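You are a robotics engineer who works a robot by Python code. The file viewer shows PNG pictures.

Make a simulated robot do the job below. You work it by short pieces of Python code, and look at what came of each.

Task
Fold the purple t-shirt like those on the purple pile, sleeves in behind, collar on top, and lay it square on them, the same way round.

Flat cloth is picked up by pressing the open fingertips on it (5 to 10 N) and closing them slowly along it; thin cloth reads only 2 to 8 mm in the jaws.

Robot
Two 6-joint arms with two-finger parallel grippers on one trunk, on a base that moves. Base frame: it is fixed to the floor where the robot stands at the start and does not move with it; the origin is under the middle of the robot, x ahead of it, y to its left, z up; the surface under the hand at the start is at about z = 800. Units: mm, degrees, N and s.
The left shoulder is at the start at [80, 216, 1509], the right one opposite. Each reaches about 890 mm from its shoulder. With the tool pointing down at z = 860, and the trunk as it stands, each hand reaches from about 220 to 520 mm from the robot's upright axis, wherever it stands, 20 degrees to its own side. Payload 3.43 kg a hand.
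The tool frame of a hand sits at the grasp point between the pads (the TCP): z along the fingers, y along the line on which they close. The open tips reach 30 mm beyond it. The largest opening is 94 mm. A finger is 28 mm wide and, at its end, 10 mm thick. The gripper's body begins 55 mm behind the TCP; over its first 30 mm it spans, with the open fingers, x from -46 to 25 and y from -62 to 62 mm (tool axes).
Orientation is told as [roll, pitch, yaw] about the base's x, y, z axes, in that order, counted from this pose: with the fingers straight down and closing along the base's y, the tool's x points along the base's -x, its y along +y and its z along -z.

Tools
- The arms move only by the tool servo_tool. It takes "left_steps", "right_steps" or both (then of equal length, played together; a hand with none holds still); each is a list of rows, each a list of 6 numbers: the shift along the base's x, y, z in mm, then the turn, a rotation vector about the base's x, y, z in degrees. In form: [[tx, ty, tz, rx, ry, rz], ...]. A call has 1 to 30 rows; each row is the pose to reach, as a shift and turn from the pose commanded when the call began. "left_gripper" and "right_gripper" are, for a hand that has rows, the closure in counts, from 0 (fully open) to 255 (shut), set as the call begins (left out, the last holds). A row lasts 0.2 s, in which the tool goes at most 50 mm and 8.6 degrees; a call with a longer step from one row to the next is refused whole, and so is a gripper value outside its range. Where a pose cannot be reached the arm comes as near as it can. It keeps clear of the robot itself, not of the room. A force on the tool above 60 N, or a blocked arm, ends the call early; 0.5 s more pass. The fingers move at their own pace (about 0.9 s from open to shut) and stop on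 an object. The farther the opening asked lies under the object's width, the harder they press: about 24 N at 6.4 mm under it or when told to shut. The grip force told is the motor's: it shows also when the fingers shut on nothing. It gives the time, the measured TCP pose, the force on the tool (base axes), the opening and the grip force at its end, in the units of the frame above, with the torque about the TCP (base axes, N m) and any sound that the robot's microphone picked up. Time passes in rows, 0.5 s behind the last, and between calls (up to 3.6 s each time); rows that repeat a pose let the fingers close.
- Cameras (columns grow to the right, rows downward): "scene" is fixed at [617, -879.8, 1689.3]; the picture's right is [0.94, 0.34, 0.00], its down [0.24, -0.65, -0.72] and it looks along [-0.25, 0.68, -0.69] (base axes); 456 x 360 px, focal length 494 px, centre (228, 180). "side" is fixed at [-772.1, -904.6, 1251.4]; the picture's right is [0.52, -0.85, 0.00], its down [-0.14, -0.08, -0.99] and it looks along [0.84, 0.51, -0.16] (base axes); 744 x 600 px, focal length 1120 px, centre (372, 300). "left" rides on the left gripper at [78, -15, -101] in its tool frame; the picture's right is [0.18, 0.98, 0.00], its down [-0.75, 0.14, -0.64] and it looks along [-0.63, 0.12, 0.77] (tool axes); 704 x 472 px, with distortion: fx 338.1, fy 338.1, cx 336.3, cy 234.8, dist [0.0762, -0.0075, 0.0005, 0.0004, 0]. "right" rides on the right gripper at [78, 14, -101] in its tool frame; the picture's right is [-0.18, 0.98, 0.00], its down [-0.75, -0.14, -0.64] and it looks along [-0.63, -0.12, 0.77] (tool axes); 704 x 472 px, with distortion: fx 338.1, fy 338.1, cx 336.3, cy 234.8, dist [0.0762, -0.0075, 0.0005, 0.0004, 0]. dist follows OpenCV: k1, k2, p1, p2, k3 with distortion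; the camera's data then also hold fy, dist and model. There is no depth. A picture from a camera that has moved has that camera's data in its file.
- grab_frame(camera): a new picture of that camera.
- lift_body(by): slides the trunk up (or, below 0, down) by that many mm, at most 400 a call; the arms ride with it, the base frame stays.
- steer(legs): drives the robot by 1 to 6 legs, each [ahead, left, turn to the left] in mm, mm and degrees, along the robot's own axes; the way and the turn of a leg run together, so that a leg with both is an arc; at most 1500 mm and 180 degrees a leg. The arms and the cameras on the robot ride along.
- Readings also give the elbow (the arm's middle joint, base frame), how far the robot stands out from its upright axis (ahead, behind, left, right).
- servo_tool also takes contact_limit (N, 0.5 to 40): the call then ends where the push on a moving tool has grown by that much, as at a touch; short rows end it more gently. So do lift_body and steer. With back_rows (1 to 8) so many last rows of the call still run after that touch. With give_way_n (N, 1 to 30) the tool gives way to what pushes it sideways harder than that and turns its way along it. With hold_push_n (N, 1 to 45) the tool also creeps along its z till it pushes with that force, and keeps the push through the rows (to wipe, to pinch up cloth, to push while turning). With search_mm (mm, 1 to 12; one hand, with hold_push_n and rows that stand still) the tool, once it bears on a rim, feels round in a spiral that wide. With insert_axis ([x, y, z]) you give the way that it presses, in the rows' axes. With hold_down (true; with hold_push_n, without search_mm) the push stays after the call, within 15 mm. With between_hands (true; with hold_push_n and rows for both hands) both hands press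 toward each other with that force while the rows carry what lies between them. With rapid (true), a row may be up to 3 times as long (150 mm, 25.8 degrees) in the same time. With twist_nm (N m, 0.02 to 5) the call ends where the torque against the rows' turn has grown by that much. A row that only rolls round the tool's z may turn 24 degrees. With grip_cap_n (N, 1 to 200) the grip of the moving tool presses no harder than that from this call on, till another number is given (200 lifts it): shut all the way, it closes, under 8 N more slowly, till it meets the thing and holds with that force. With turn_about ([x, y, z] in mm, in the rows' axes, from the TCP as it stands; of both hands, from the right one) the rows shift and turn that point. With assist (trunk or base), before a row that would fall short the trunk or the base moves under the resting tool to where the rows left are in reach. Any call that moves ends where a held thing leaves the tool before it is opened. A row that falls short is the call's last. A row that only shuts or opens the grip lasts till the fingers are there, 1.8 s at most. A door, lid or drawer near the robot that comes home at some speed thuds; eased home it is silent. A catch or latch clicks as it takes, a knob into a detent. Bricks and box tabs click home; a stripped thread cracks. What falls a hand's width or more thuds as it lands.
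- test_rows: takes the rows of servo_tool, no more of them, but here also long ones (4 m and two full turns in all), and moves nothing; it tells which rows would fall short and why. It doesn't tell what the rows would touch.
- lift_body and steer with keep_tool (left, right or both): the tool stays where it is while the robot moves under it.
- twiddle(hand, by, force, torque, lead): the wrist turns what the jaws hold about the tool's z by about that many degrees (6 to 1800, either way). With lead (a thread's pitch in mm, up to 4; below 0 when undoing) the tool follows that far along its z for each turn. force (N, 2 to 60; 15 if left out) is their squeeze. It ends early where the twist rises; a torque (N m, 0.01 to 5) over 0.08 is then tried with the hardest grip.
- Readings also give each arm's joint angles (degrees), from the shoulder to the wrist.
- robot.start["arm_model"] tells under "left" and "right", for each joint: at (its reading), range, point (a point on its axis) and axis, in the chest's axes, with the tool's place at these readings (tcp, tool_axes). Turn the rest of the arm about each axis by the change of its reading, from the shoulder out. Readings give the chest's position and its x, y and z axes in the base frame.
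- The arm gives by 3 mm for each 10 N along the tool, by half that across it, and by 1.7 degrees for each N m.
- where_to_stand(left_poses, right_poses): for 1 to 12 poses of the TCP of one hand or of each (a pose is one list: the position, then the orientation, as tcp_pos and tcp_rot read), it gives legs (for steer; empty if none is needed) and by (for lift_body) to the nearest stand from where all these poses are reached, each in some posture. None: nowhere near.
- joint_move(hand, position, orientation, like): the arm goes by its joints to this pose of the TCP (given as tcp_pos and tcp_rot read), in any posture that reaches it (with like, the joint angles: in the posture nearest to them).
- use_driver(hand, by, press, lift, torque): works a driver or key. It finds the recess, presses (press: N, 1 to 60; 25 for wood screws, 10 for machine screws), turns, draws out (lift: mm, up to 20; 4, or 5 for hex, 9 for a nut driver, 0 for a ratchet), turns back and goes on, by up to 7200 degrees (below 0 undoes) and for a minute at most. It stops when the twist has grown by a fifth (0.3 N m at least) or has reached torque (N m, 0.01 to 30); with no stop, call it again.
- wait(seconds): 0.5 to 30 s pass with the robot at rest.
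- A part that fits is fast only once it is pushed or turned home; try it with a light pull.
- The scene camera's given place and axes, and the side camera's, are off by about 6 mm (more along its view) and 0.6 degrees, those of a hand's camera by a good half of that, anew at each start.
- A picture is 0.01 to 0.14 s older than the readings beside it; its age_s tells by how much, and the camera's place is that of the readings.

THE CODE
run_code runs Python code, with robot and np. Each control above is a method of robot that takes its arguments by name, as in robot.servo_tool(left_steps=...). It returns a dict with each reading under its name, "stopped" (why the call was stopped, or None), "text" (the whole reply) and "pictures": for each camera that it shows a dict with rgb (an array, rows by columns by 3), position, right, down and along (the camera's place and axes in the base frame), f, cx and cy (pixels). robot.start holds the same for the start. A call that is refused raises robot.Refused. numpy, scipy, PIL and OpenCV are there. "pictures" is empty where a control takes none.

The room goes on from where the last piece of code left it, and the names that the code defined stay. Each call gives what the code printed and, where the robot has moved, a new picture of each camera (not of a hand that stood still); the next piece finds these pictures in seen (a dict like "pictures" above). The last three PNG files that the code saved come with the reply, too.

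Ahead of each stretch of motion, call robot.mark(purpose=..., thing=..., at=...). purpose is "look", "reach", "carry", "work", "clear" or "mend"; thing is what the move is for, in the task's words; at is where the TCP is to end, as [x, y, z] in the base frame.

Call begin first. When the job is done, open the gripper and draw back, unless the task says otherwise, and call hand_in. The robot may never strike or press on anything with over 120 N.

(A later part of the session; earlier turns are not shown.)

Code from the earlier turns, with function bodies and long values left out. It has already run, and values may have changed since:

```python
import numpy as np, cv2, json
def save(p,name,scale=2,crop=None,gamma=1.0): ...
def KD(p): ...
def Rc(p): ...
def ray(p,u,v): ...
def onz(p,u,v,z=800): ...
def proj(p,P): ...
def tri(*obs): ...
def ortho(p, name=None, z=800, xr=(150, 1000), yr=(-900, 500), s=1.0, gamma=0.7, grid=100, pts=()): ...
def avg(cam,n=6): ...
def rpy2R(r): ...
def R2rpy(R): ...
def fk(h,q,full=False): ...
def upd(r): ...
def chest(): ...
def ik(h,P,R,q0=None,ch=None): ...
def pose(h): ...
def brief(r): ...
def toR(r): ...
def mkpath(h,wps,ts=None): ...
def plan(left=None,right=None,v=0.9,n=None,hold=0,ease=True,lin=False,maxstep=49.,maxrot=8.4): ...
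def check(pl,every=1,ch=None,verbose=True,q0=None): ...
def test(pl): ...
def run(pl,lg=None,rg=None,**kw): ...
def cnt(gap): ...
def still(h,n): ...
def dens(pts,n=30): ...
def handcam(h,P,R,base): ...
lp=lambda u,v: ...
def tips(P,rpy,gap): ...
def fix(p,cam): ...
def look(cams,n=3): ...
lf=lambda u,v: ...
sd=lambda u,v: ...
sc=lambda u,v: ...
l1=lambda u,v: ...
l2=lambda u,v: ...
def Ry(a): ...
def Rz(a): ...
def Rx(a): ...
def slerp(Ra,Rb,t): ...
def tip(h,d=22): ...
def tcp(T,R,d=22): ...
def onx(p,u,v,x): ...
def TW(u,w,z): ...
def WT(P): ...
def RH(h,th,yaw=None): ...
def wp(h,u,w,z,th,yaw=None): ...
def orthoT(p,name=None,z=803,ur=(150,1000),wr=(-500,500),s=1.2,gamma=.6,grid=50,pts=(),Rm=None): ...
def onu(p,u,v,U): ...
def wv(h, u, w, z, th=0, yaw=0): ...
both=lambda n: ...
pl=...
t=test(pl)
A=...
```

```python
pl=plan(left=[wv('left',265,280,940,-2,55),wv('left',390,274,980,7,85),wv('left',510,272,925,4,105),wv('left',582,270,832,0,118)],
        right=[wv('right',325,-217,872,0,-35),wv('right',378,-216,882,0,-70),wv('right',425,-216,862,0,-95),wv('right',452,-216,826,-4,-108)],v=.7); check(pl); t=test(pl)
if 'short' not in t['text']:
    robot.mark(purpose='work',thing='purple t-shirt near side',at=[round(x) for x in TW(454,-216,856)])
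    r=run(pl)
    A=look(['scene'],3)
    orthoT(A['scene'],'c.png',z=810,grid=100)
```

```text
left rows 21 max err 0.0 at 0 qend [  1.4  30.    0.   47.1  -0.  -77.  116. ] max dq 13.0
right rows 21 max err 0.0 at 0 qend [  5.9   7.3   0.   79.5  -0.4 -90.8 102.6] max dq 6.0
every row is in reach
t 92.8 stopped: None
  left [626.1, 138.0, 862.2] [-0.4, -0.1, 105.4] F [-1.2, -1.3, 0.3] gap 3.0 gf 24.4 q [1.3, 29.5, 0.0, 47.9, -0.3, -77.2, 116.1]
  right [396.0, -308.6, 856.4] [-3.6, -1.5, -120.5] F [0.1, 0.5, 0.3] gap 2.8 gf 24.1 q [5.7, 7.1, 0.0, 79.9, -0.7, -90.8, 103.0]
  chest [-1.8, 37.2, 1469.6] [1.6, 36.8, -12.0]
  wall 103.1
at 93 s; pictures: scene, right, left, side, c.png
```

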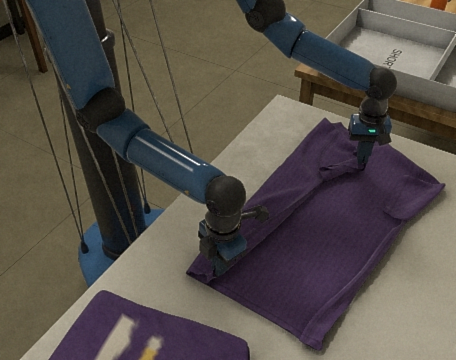

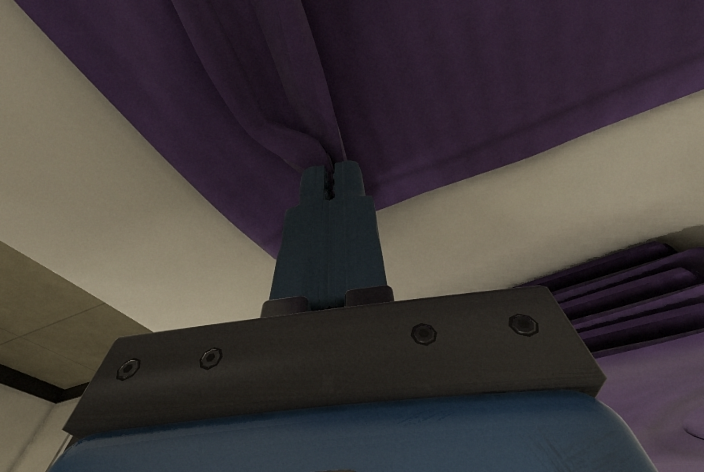

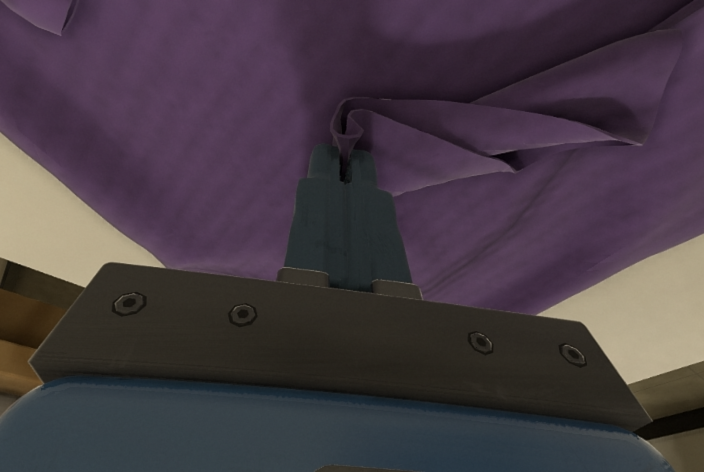

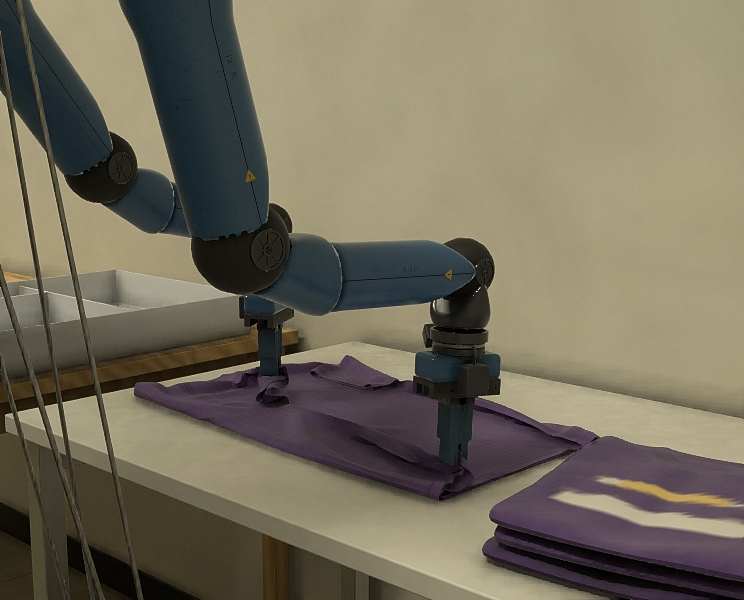

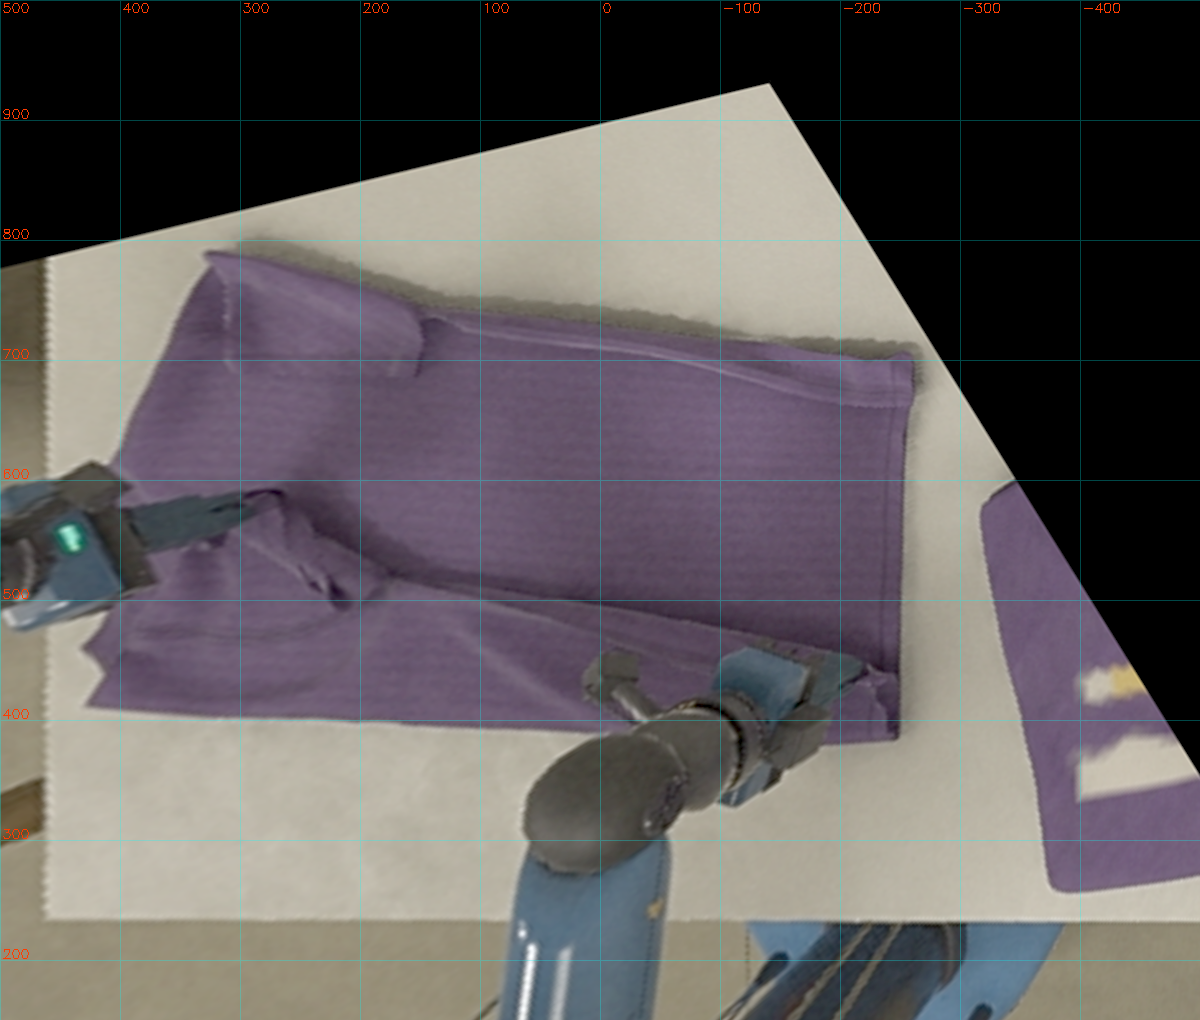

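```python
A=look(['scene','side','left','right'],4)
save(A['scene'],'a.png',5,crop=(175,105,425,320),gamma=.5)
save(A['side'],'b.png',4,crop=(130,340,480,510),gamma=.5)
im=np.vstack([A['left']['rgb'][0:260,254:704],A['right']['rgb'][0:260,50:500]]); save(im,'c.png',2.4,gamma=.5)
```

```text
at 98 s; pictures: a.png, b.png, c.png
```

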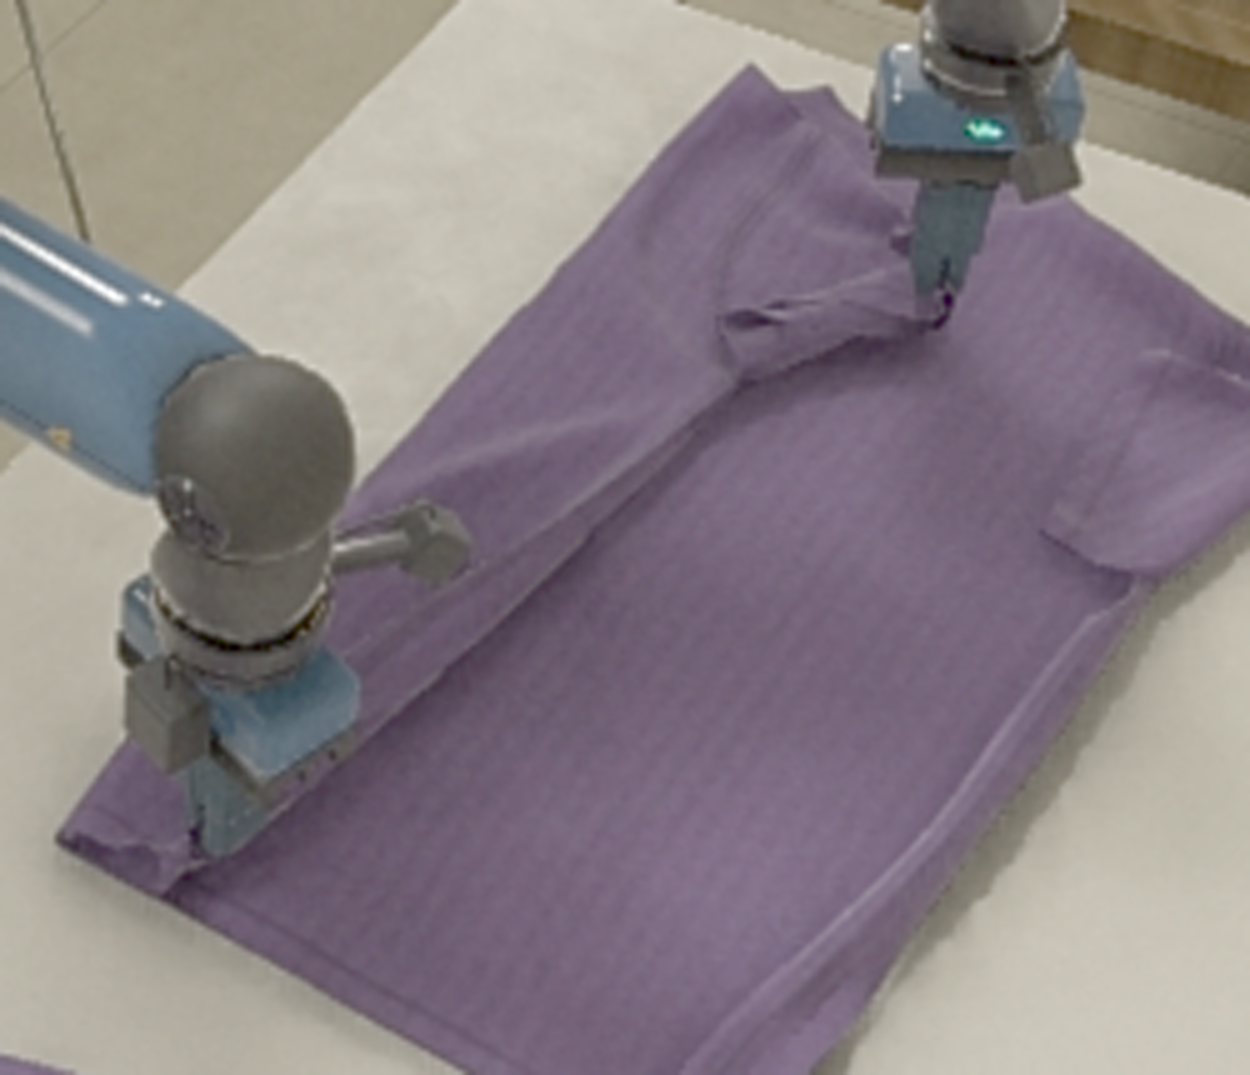

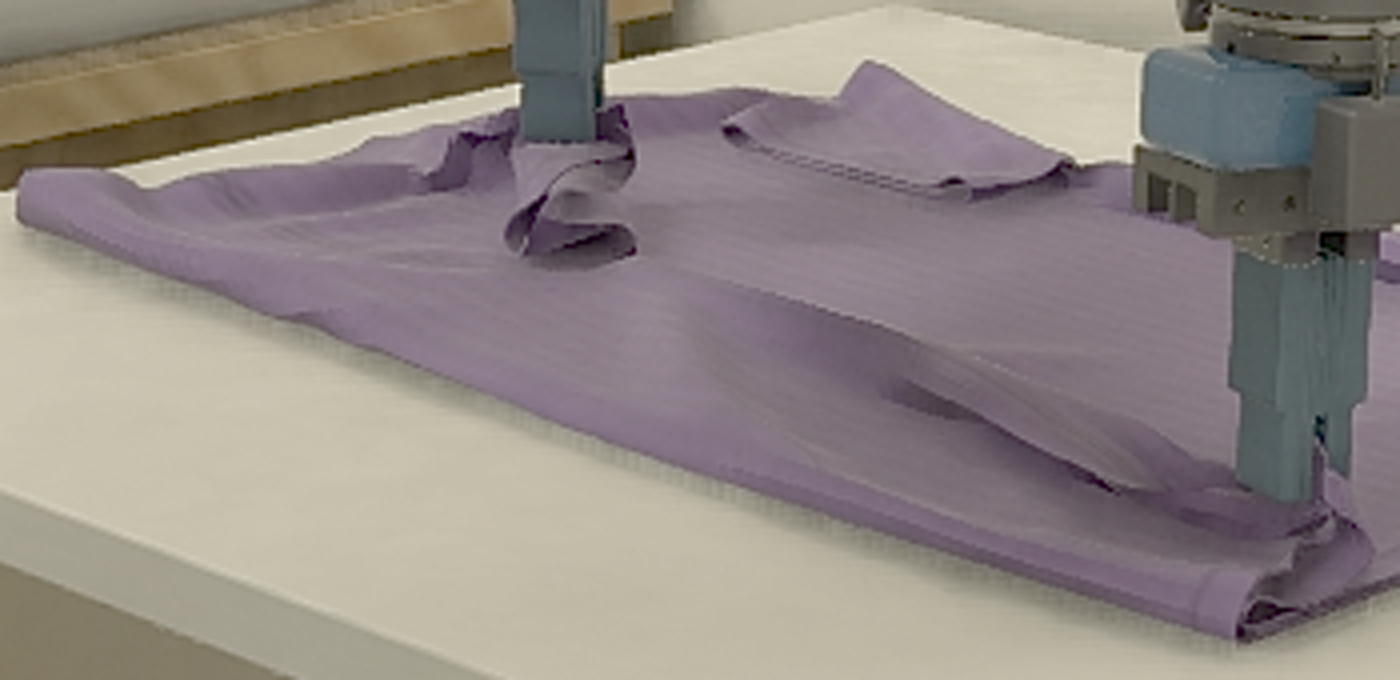

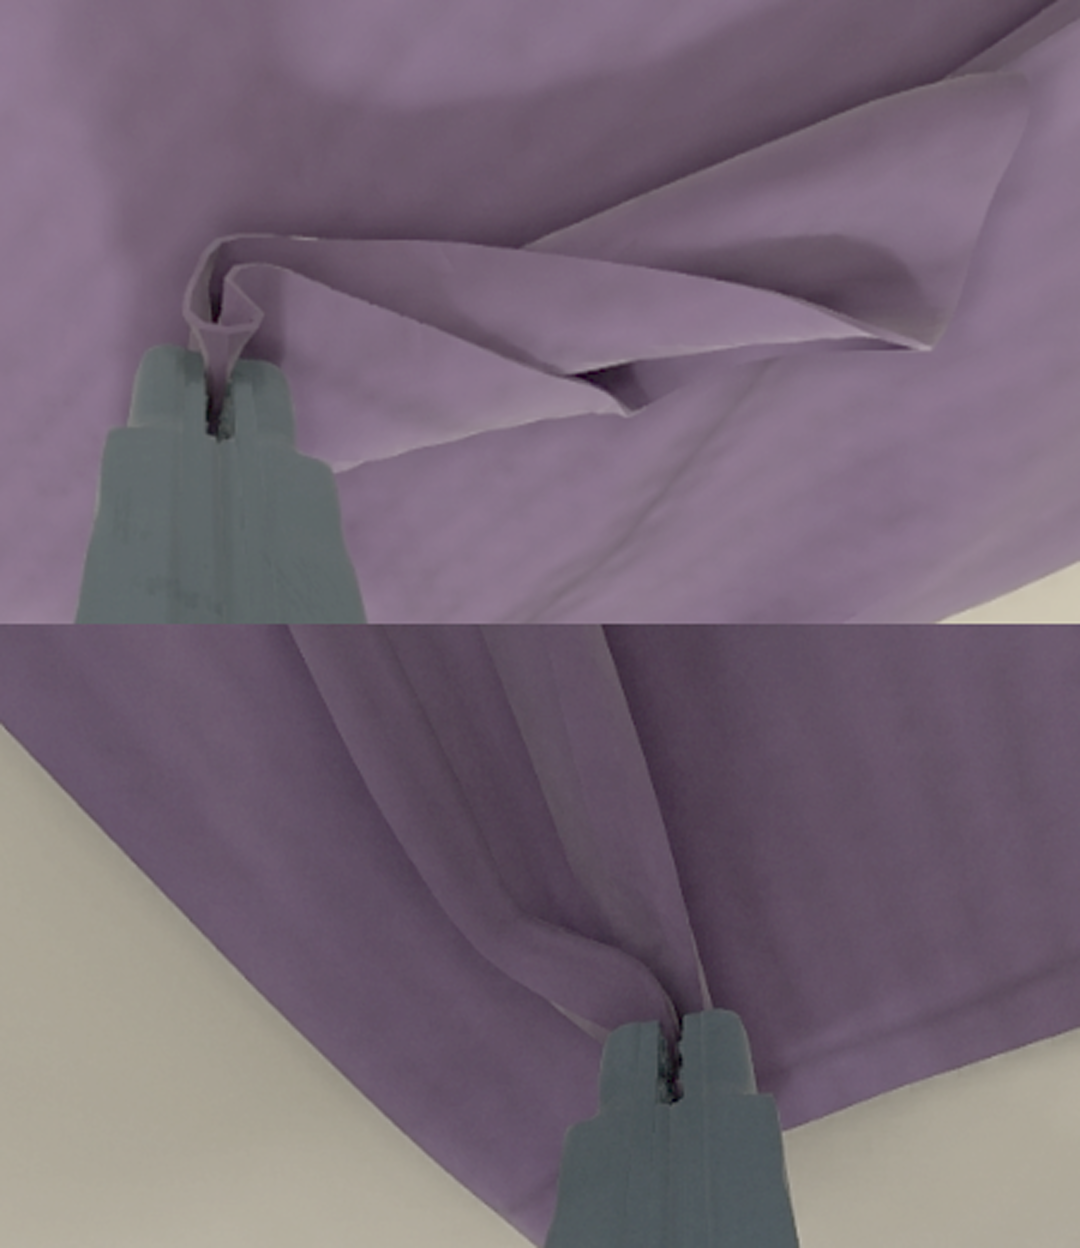

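```python
pl=plan(left=[wv('left',600,268,842,2,135),wv('left',616,266,830,3,150)],right=[wv('right',470,-214,834,-2,-132),wv('right',485,-212,824,0,-155)],v=.8); check(pl); t=test(pl)
if 'short' not in t['text']:
    r=run(pl)
    A=look(['scene','side','left','right'],3)
    orthoT(A['scene'],'c.png',z=810,grid=100)
    save(A['side'],'b.png',4,crop=(130,340,480,510),gamma=.5)
```

```text
left rows 8 max err 0.0 at 0 qend [  0.9  37.    0.   34.1   0.1 -68.1 148.5] max dq 6.0
right rows 8 max err 0.0 at 0 qend [  5.2  10.1   0.   75.6   0.  -85.7 150.4] max dq 8.0
every row is in reach
t 103.7 stopped: None
  left [658.1, 126.8, 860.2] [-1.2, 2.5, 137.7] F [-1.5, -1.1, 0.1] gap 3.2 gf 23.7 q [1.0, 37.3, 0.0, 33.7, 0.3, -68.2, 148.6]
  right [427.7, -313.1, 853.7] [-0.2, 0.3, -167.7] F [-1.5, -0.1, -1.0] gap 2.8 gf 24.2 q [5.5, 10.1, 0.0, 75.7, 0.3, -85.6, 150.3]
  chest [-1.6, 37.2, 1469.6] [1.7, 36.8, -12.0]
  wall 34.0
at 104 s; pictures: scene, right, left, side, c.png, b.png
```

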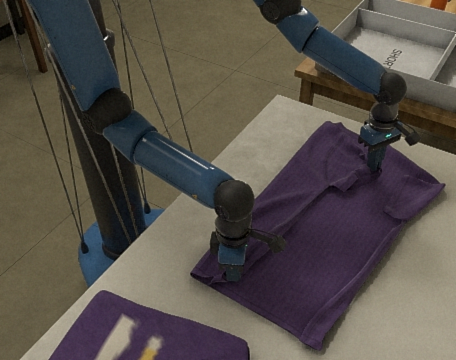

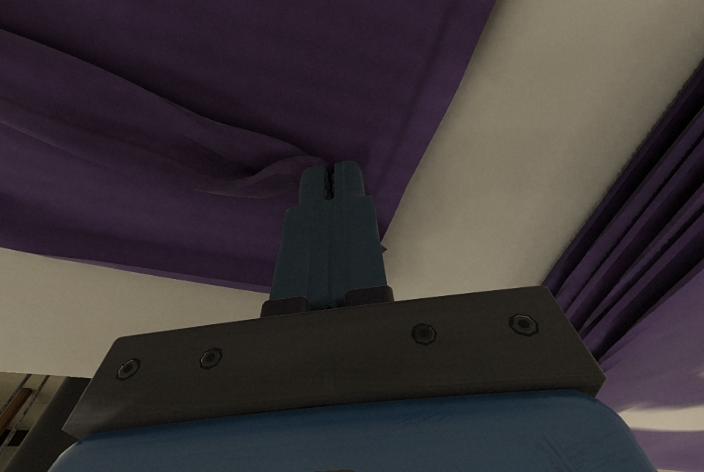

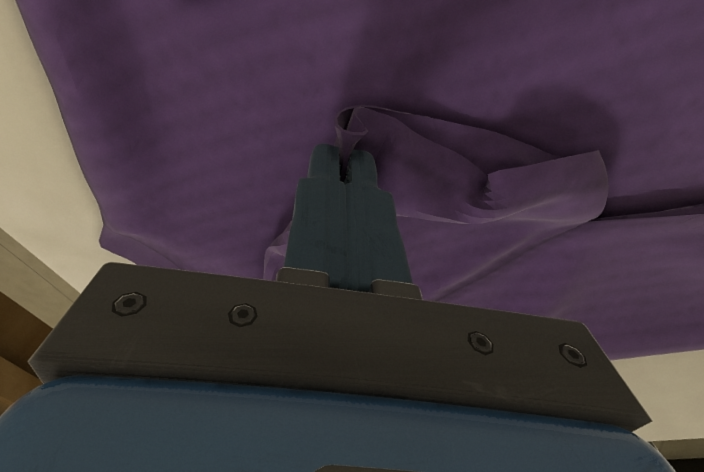

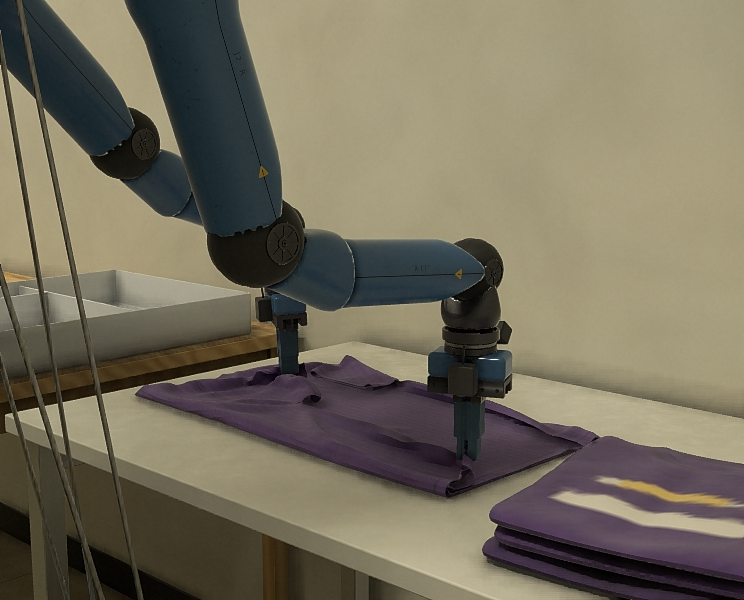

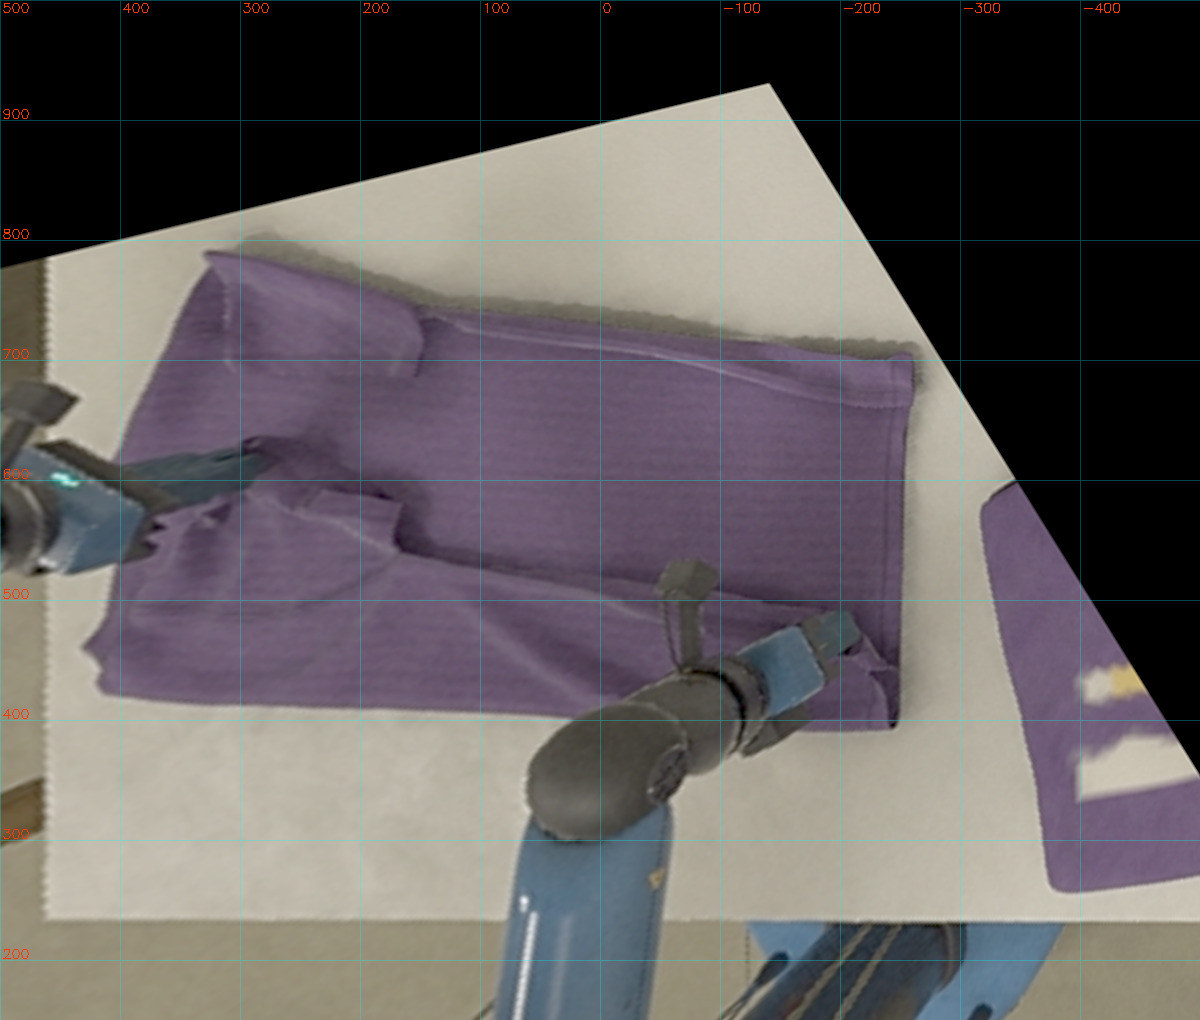

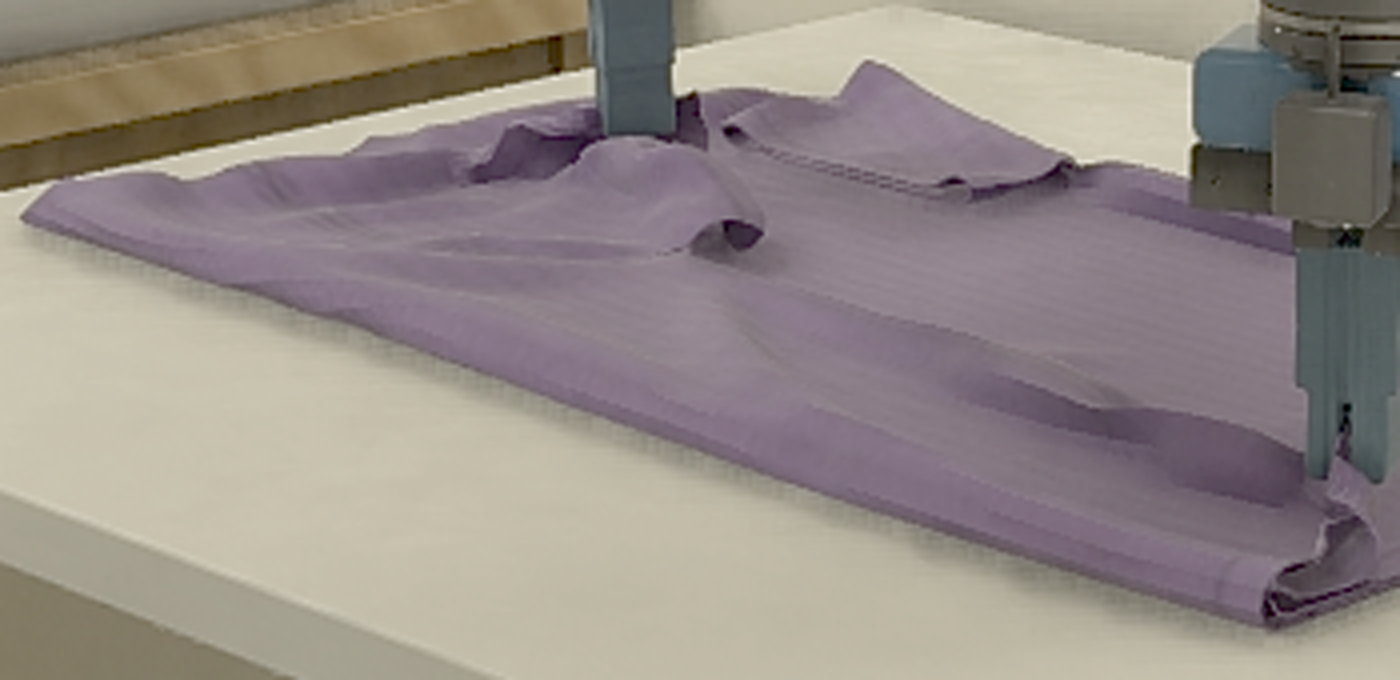

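```python
pl=plan(left=[wv('left',555,268,895,4,148),wv('left',470,270,945,6,140),wv('left',385,272,950,8,135),wv('left',470,270,935,5,142),wv('left',535,268,885,2,148),wv('left',570,266,832,0,150)],
        right=[wv('right',450,-213,855,0,-152),wv('right',405,-214,868,0,-145),wv('right',362,-215,862,0,-140),wv('right',400,-215,864,0,-146),wv('right',430,-214,850,0,-152),wv('right',449,-214,825,0,-155)],v=.6); check(pl); t=test(pl)
if 'short' not in t['text']:
    robot.mark(purpose='mend',thing='purple t-shirt near side',at=[round(x) for x in TW(449,-214,855)])
    r=run(pl)
    A=look(['scene','side'],3)
    orthoT(A['scene'],'c.png',z=810,grid=100)
    save(A['side'],'b.png',4,crop=(130,340,480,510),gamma=.5)
```

```text
left rows 19 max err 0.0 at 0 qend [  1.   27.    0.   52.1  -0.  -79.1 148.4] max dq 13.0
right rows 19 max err 0.0 at 0 qend [  5.9   4.1   0.   83.4   0.  -87.5 149.7] max dq 4.0
every row is in reach
t 109.0 stopped: None
  left [613.4, 136.2, 861.8] [-0.1, 0.2, 137.4] F [-0.4, 0.5, -0.3] gap 3.0 gf 23.8 q [1.0, 26.6, 0.0, 52.7, 0.0, -79.2, 148.4]
  right [392.3, -305.4, 854.5] [-0.1, -0.3, -167.5] F [-0.8, -0.2, -1.4] gap 2.8 gf 24.0 q [5.7, 4.2, 0.0, 83.2, -0.1, -87.7, 149.9]
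  chest [-1.5, 37.1, 1469.6] [1.6, 36.8, -12.0]
  wall 81.3
at 109 s; pictures: scene, right, left, side, c.png, b.png
```

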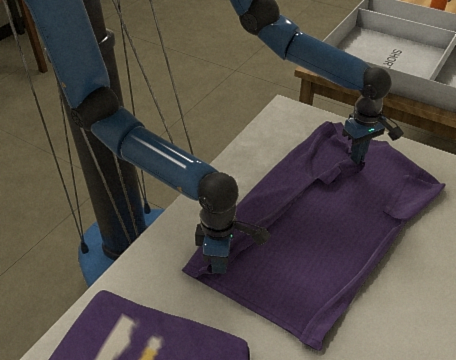

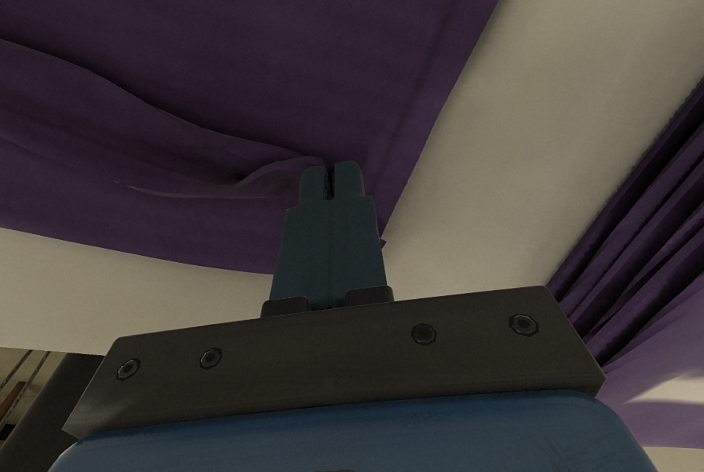

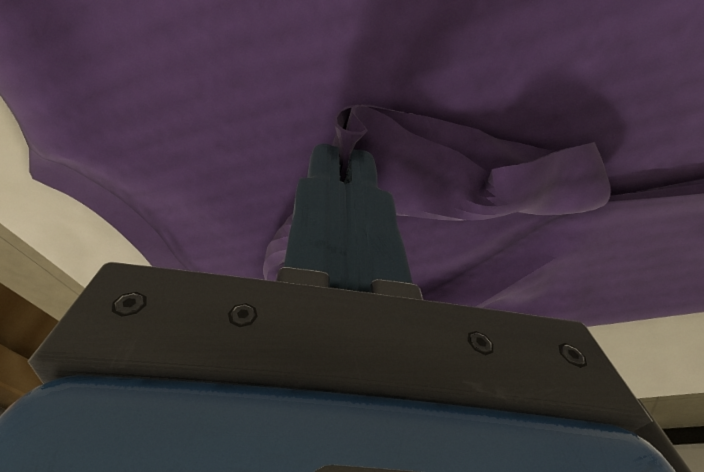

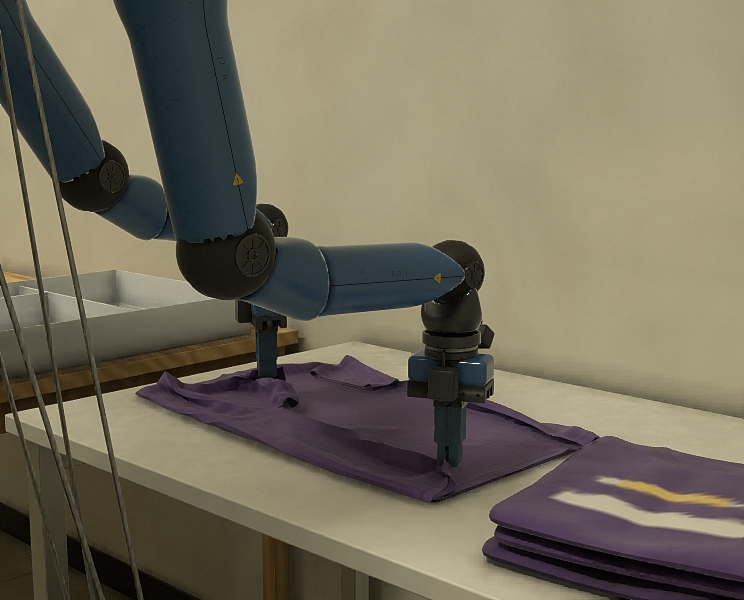

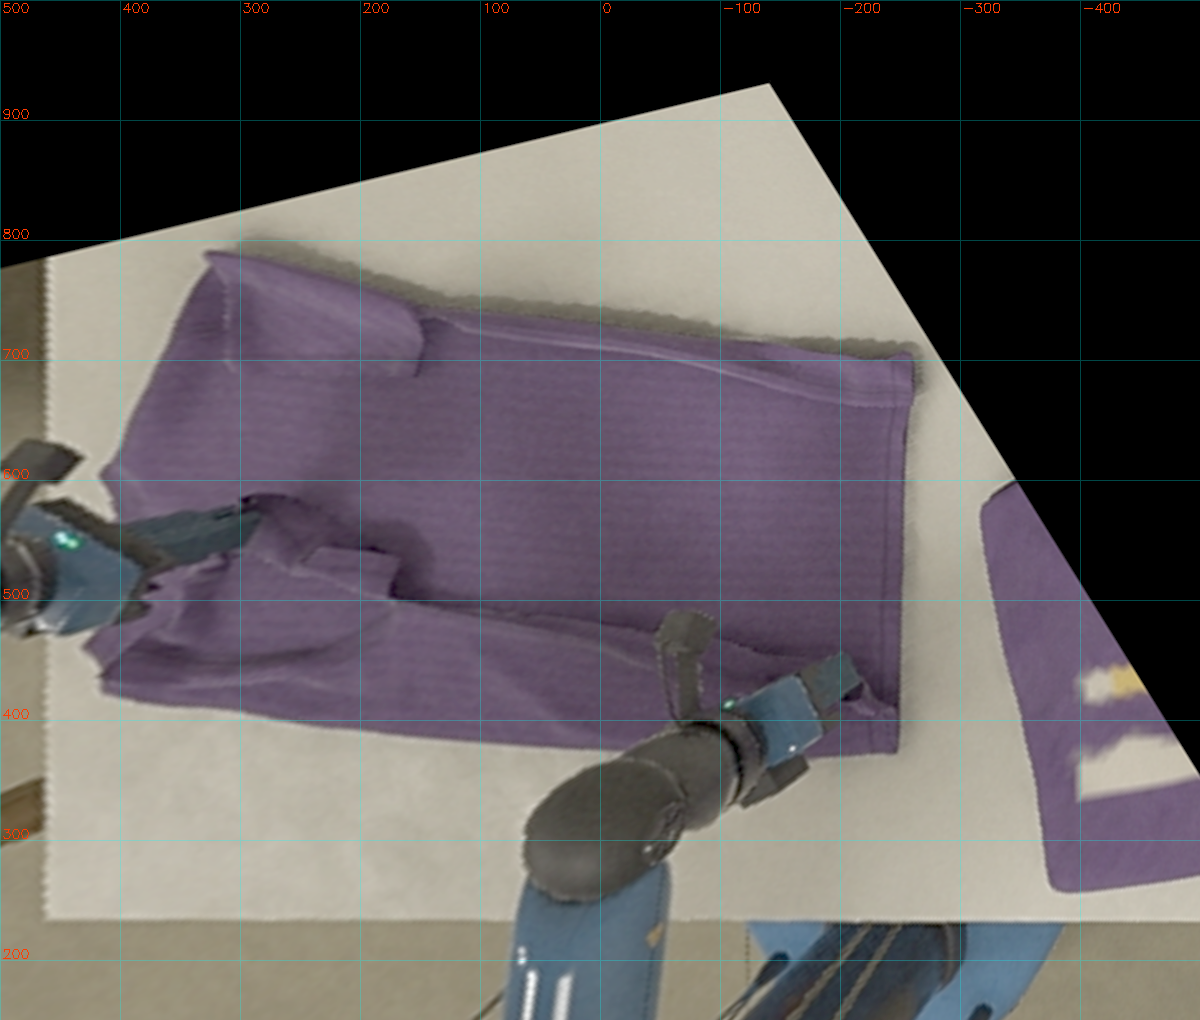

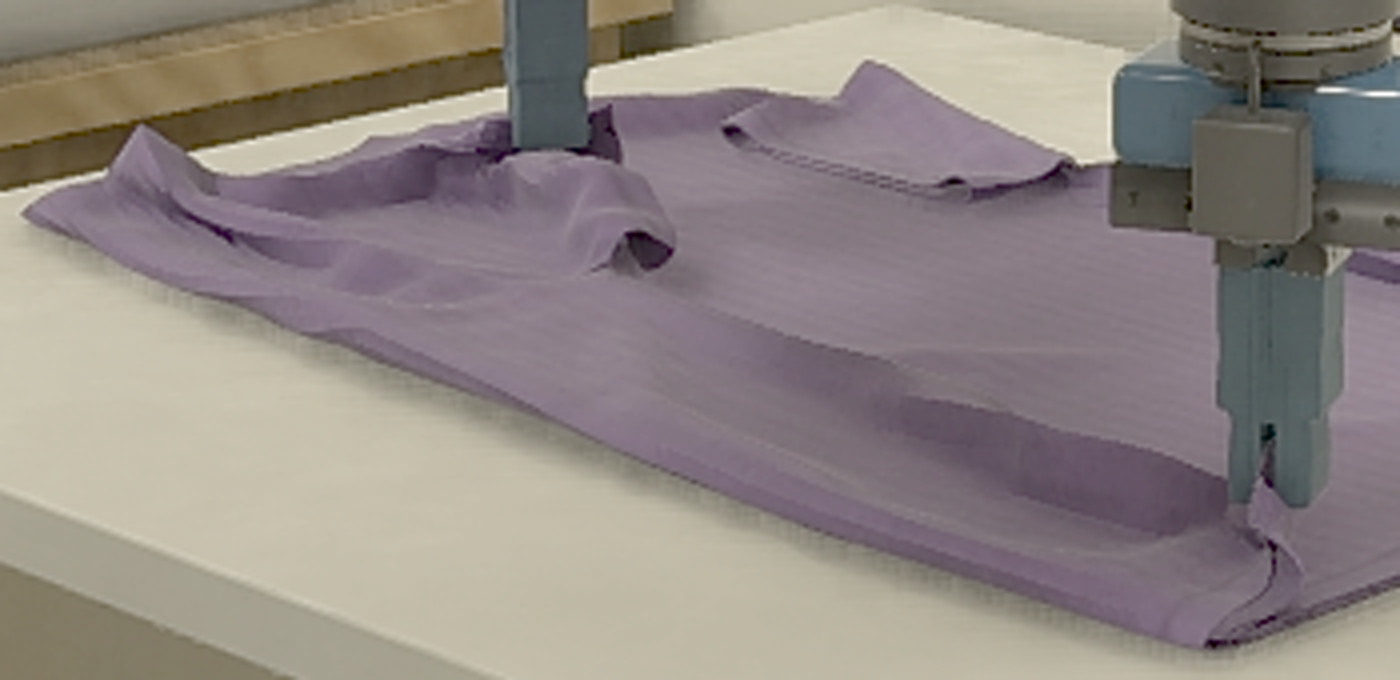

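```python
pl=plan(left=[wv('left',572,266,870,0,146),wv('left',610,280,980,5,90),wv('left',668,300,1085,10,0)],right=[wv('right',451,-214,865,0,-150),wv('right',540,-228,980,4,-90),wv('right',672,-245,1085,10,0)],v=.95)
for k in pl: pl[k]=[[0,0,0,0,0,0]]*2+pl[k]
check(pl); t=test(pl)
if 'short' not in t['text']:
    robot.mark(purpose='clear',thing='purple t-shirt near side',at=[round(x) for x in TW(667,-245,1115)])
    r=run(pl,lg=cnt(46),rg=cnt(46))
    robot.mark(purpose='reach',thing='purple t-shirt far sleeve and hem corner',at=[round(x) for x in TW(690,-245,830)])
    r=upd(robot.lift_body(by=-190)); brief(r)
    A=look(['scene','left','right','side'],3)
    orthoT(A['left'],'a.png',z=812,ur=(620,860),wr=(120,460),s=3,grid=50,gamma=.5)
    orthoT(A['right'],'b.png',z=812,ur=(620,860),wr=(-340,-20),s=3,grid=50,gamma=.5)
    orthoT(A['scene'],'c.png',z=810,grid=100)
```

```text
left rows 23 max err 0.0 at 0 qend [   4.3   39.4    0.    76.1    0.9 -105.5   -4.6] max dq 8.0
right rows 23 max err 0.0 at 0 qend [   7.3   39.6    0.    75.6    1.2 -105.3   -6.3] max dq 8.0
every row is in reach
t 114.7 stopped: None
  left [712.5, 149.1, 1114.1] [-0.1, -10.0, -12.5] F [-1.1, -0.7, -1.7] gap 46.5 gf 0.0 q [4.3, 39.4, 0.0, 76.1, 1.0, -105.5, -4.5]
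  right [598.5, -383.4, 1114.6] [0.0, -9.9, -12.5] F [-1.8, 1.3, -0.4] gap 46.0 gf 0.0 q [7.3, 39.8, 0.0, 75.5, 1.3, -105.4, -6.3]
  chest [-1.4, 37.2, 1469.6] [1.7, 36.8, -12.0]
  wall 37.0
t 117.6 stopped: None
  left [712.4, 149.5, 925.0] [-0.1, -10.1, -12.4] F [0.4, -0.2, 0.7] gap 46.5 gf 0.0 q [4.3, 39.4, 0.0, 75.9, 1.0, -105.2, -4.5]
  right [597.4, -383.7, 925.5] [0.1, -9.9, -12.6] F [-2.3, 0.2, -1.6] gap 46.0 gf 0.0 q [7.4, 39.6, 0.0, 75.5, 1.3, -105.3, -6.2]
  chest [-2.0, 37.2, 1281.4] [1.7, 36.8, -12.0]
at 118 s; pictures: scene, right, left, side, a.png, b.png, c.png
```

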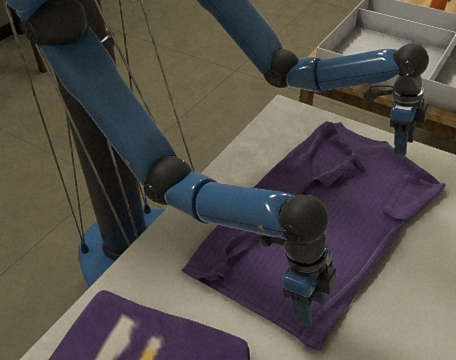

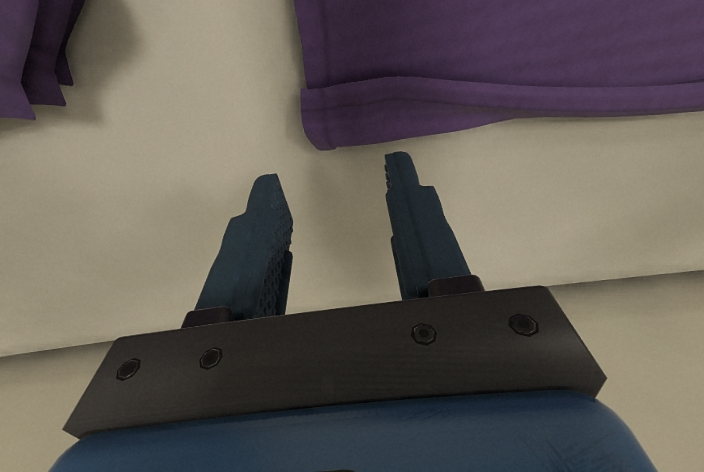

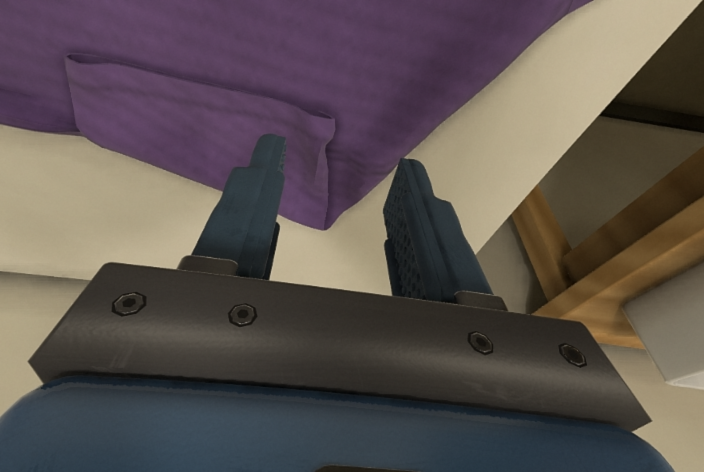

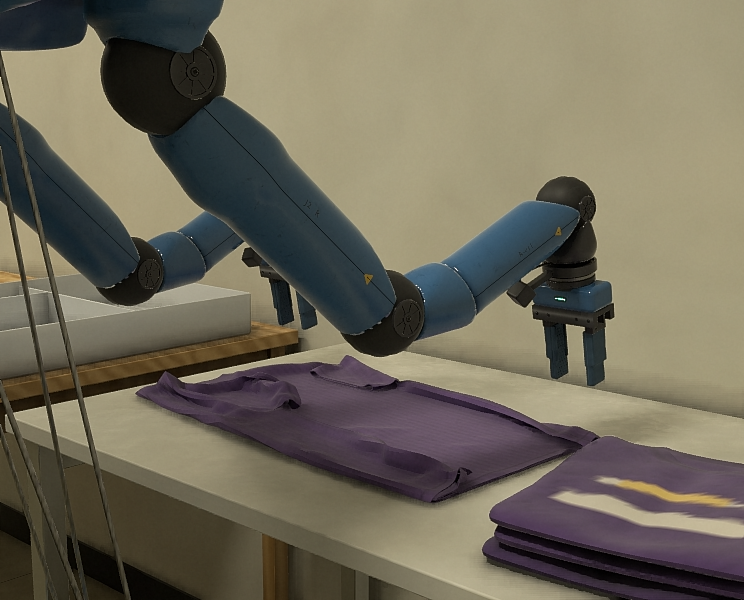

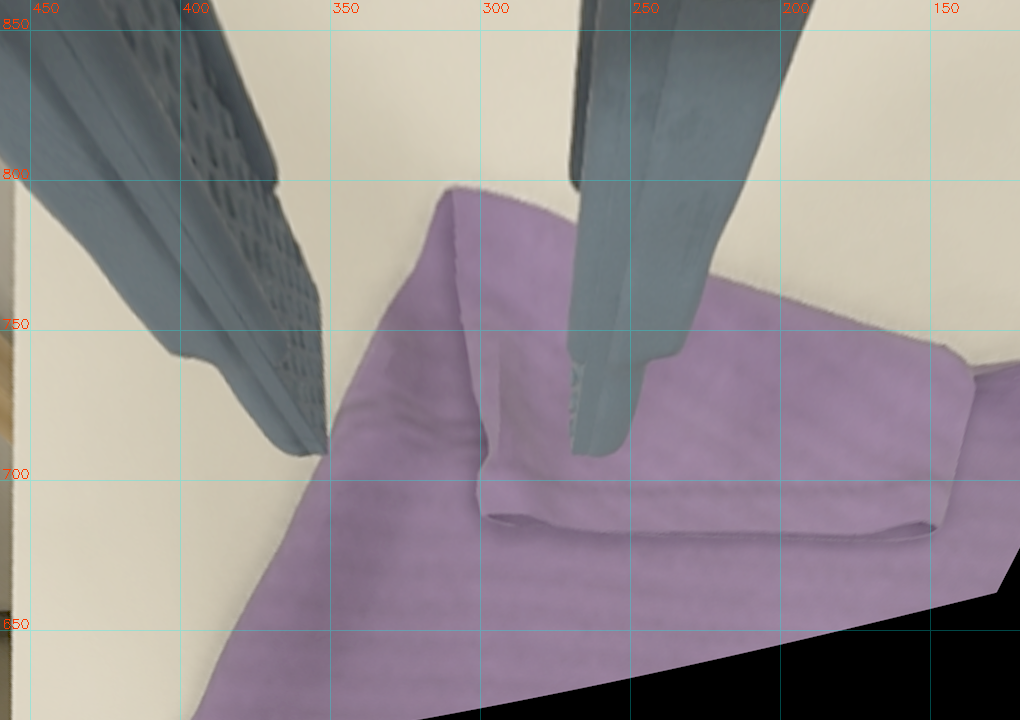

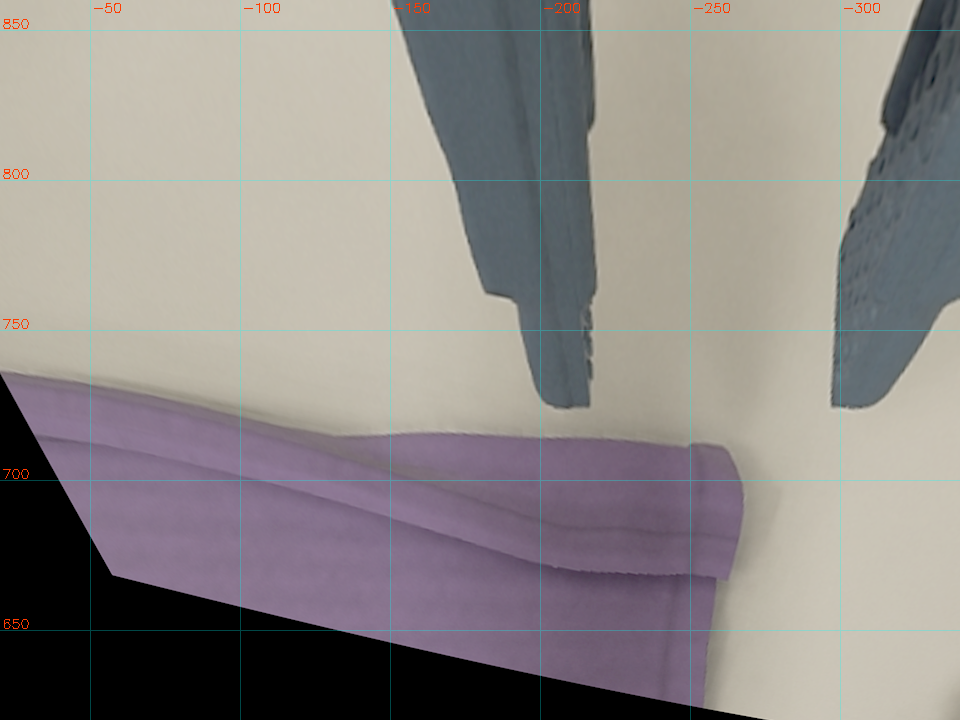

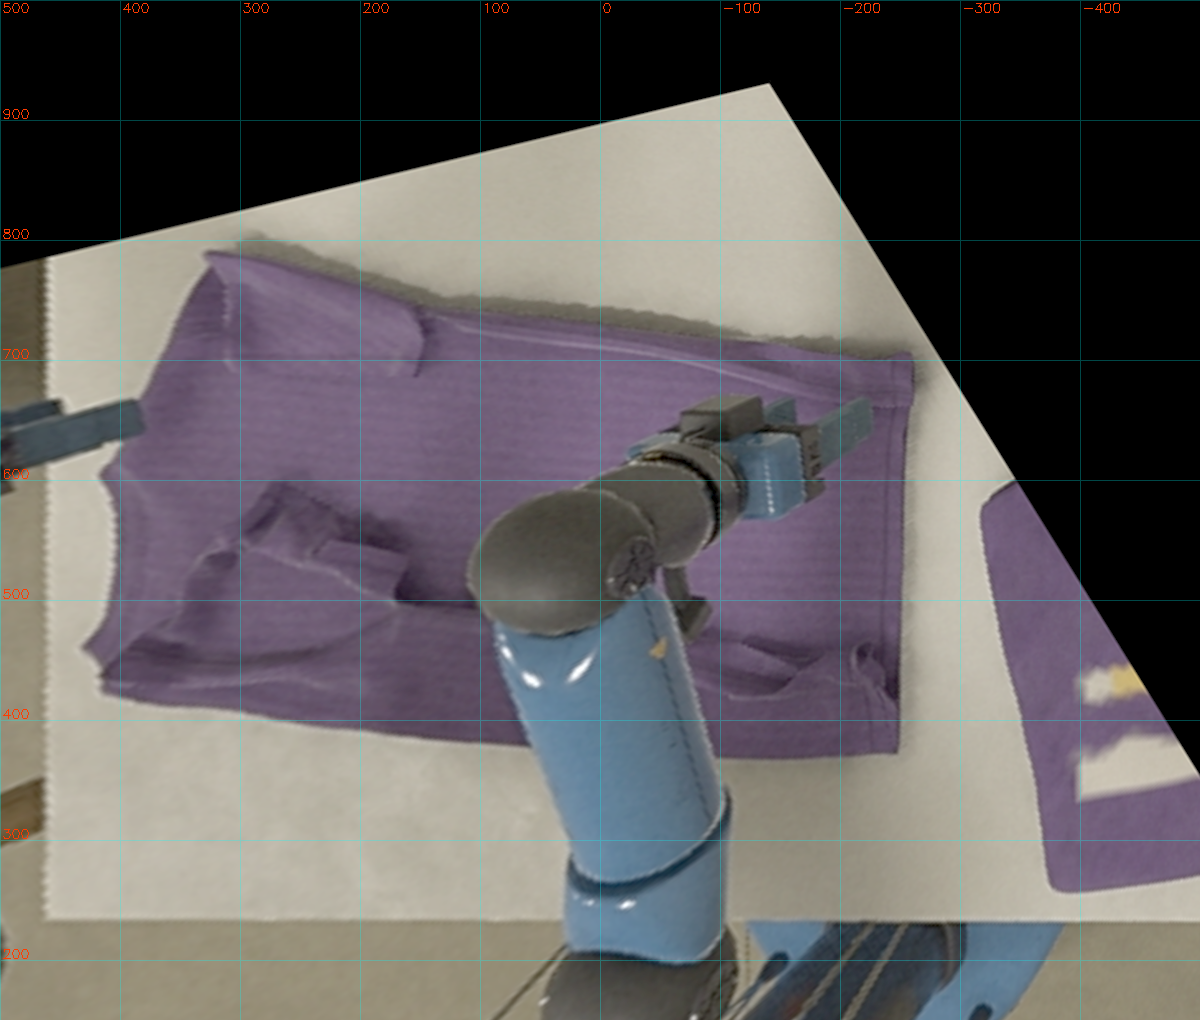

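```python
pl=plan(left=[wv('left',697,286,832,4,4)],right=[wv('right',674,-246,836,0,90)],v=.95); check(pl); t=test(pl)
if 'short' not in t['text']:
    A1=A
    r=run(pl,lg=cnt(42),rg=cnt(36))
    A=look(['left','right','side'],3)
    save(A['left'],'a.png',3,crop=(150,30,520,300),gamma=.5)
    save(A['right'],'b.png',3,crop=(150,30,520,300),gamma=.5)
    save(A['side'],'c.png',4,crop=(290,330,620,470),gamma=.5)
```

```text
left rows 13 max err 0.0 at 0 qend [  2.6  48.    0.   48.6   0.2 -92.6   0.9] max dq 3.0
right rows 13 max err 0.0 at 0 qend [  6.9  46.    0.   53.3   0.  -99.3 -96.4] max dq 8.0
every row is in reach
t 120.7 stopped: None
  left [740.4, 128.5, 861.5] [-0.2, -4.3, -8.9] F [-1.3, -0.1, 1.6] gap 42.5 gf 0.0 q [2.5, 47.7, 0.0, 49.2, 0.2, -92.6, 0.5]
  right [605.3, -386.0, 865.0] [-0.1, -0.1, 77.6] F [-0.2, -0.8, 0.0] gap 36.0 gf 0.1 q [7.0, 45.9, 0.0, 53.3, 0.1, -99.2, -96.5]
  chest [-1.6, 37.0, 1281.4] [1.6, 36.8, -12.0]
  wall 2.1
at 121 s; pictures: scene, right, left, side, a.png, b.png, c.png
```

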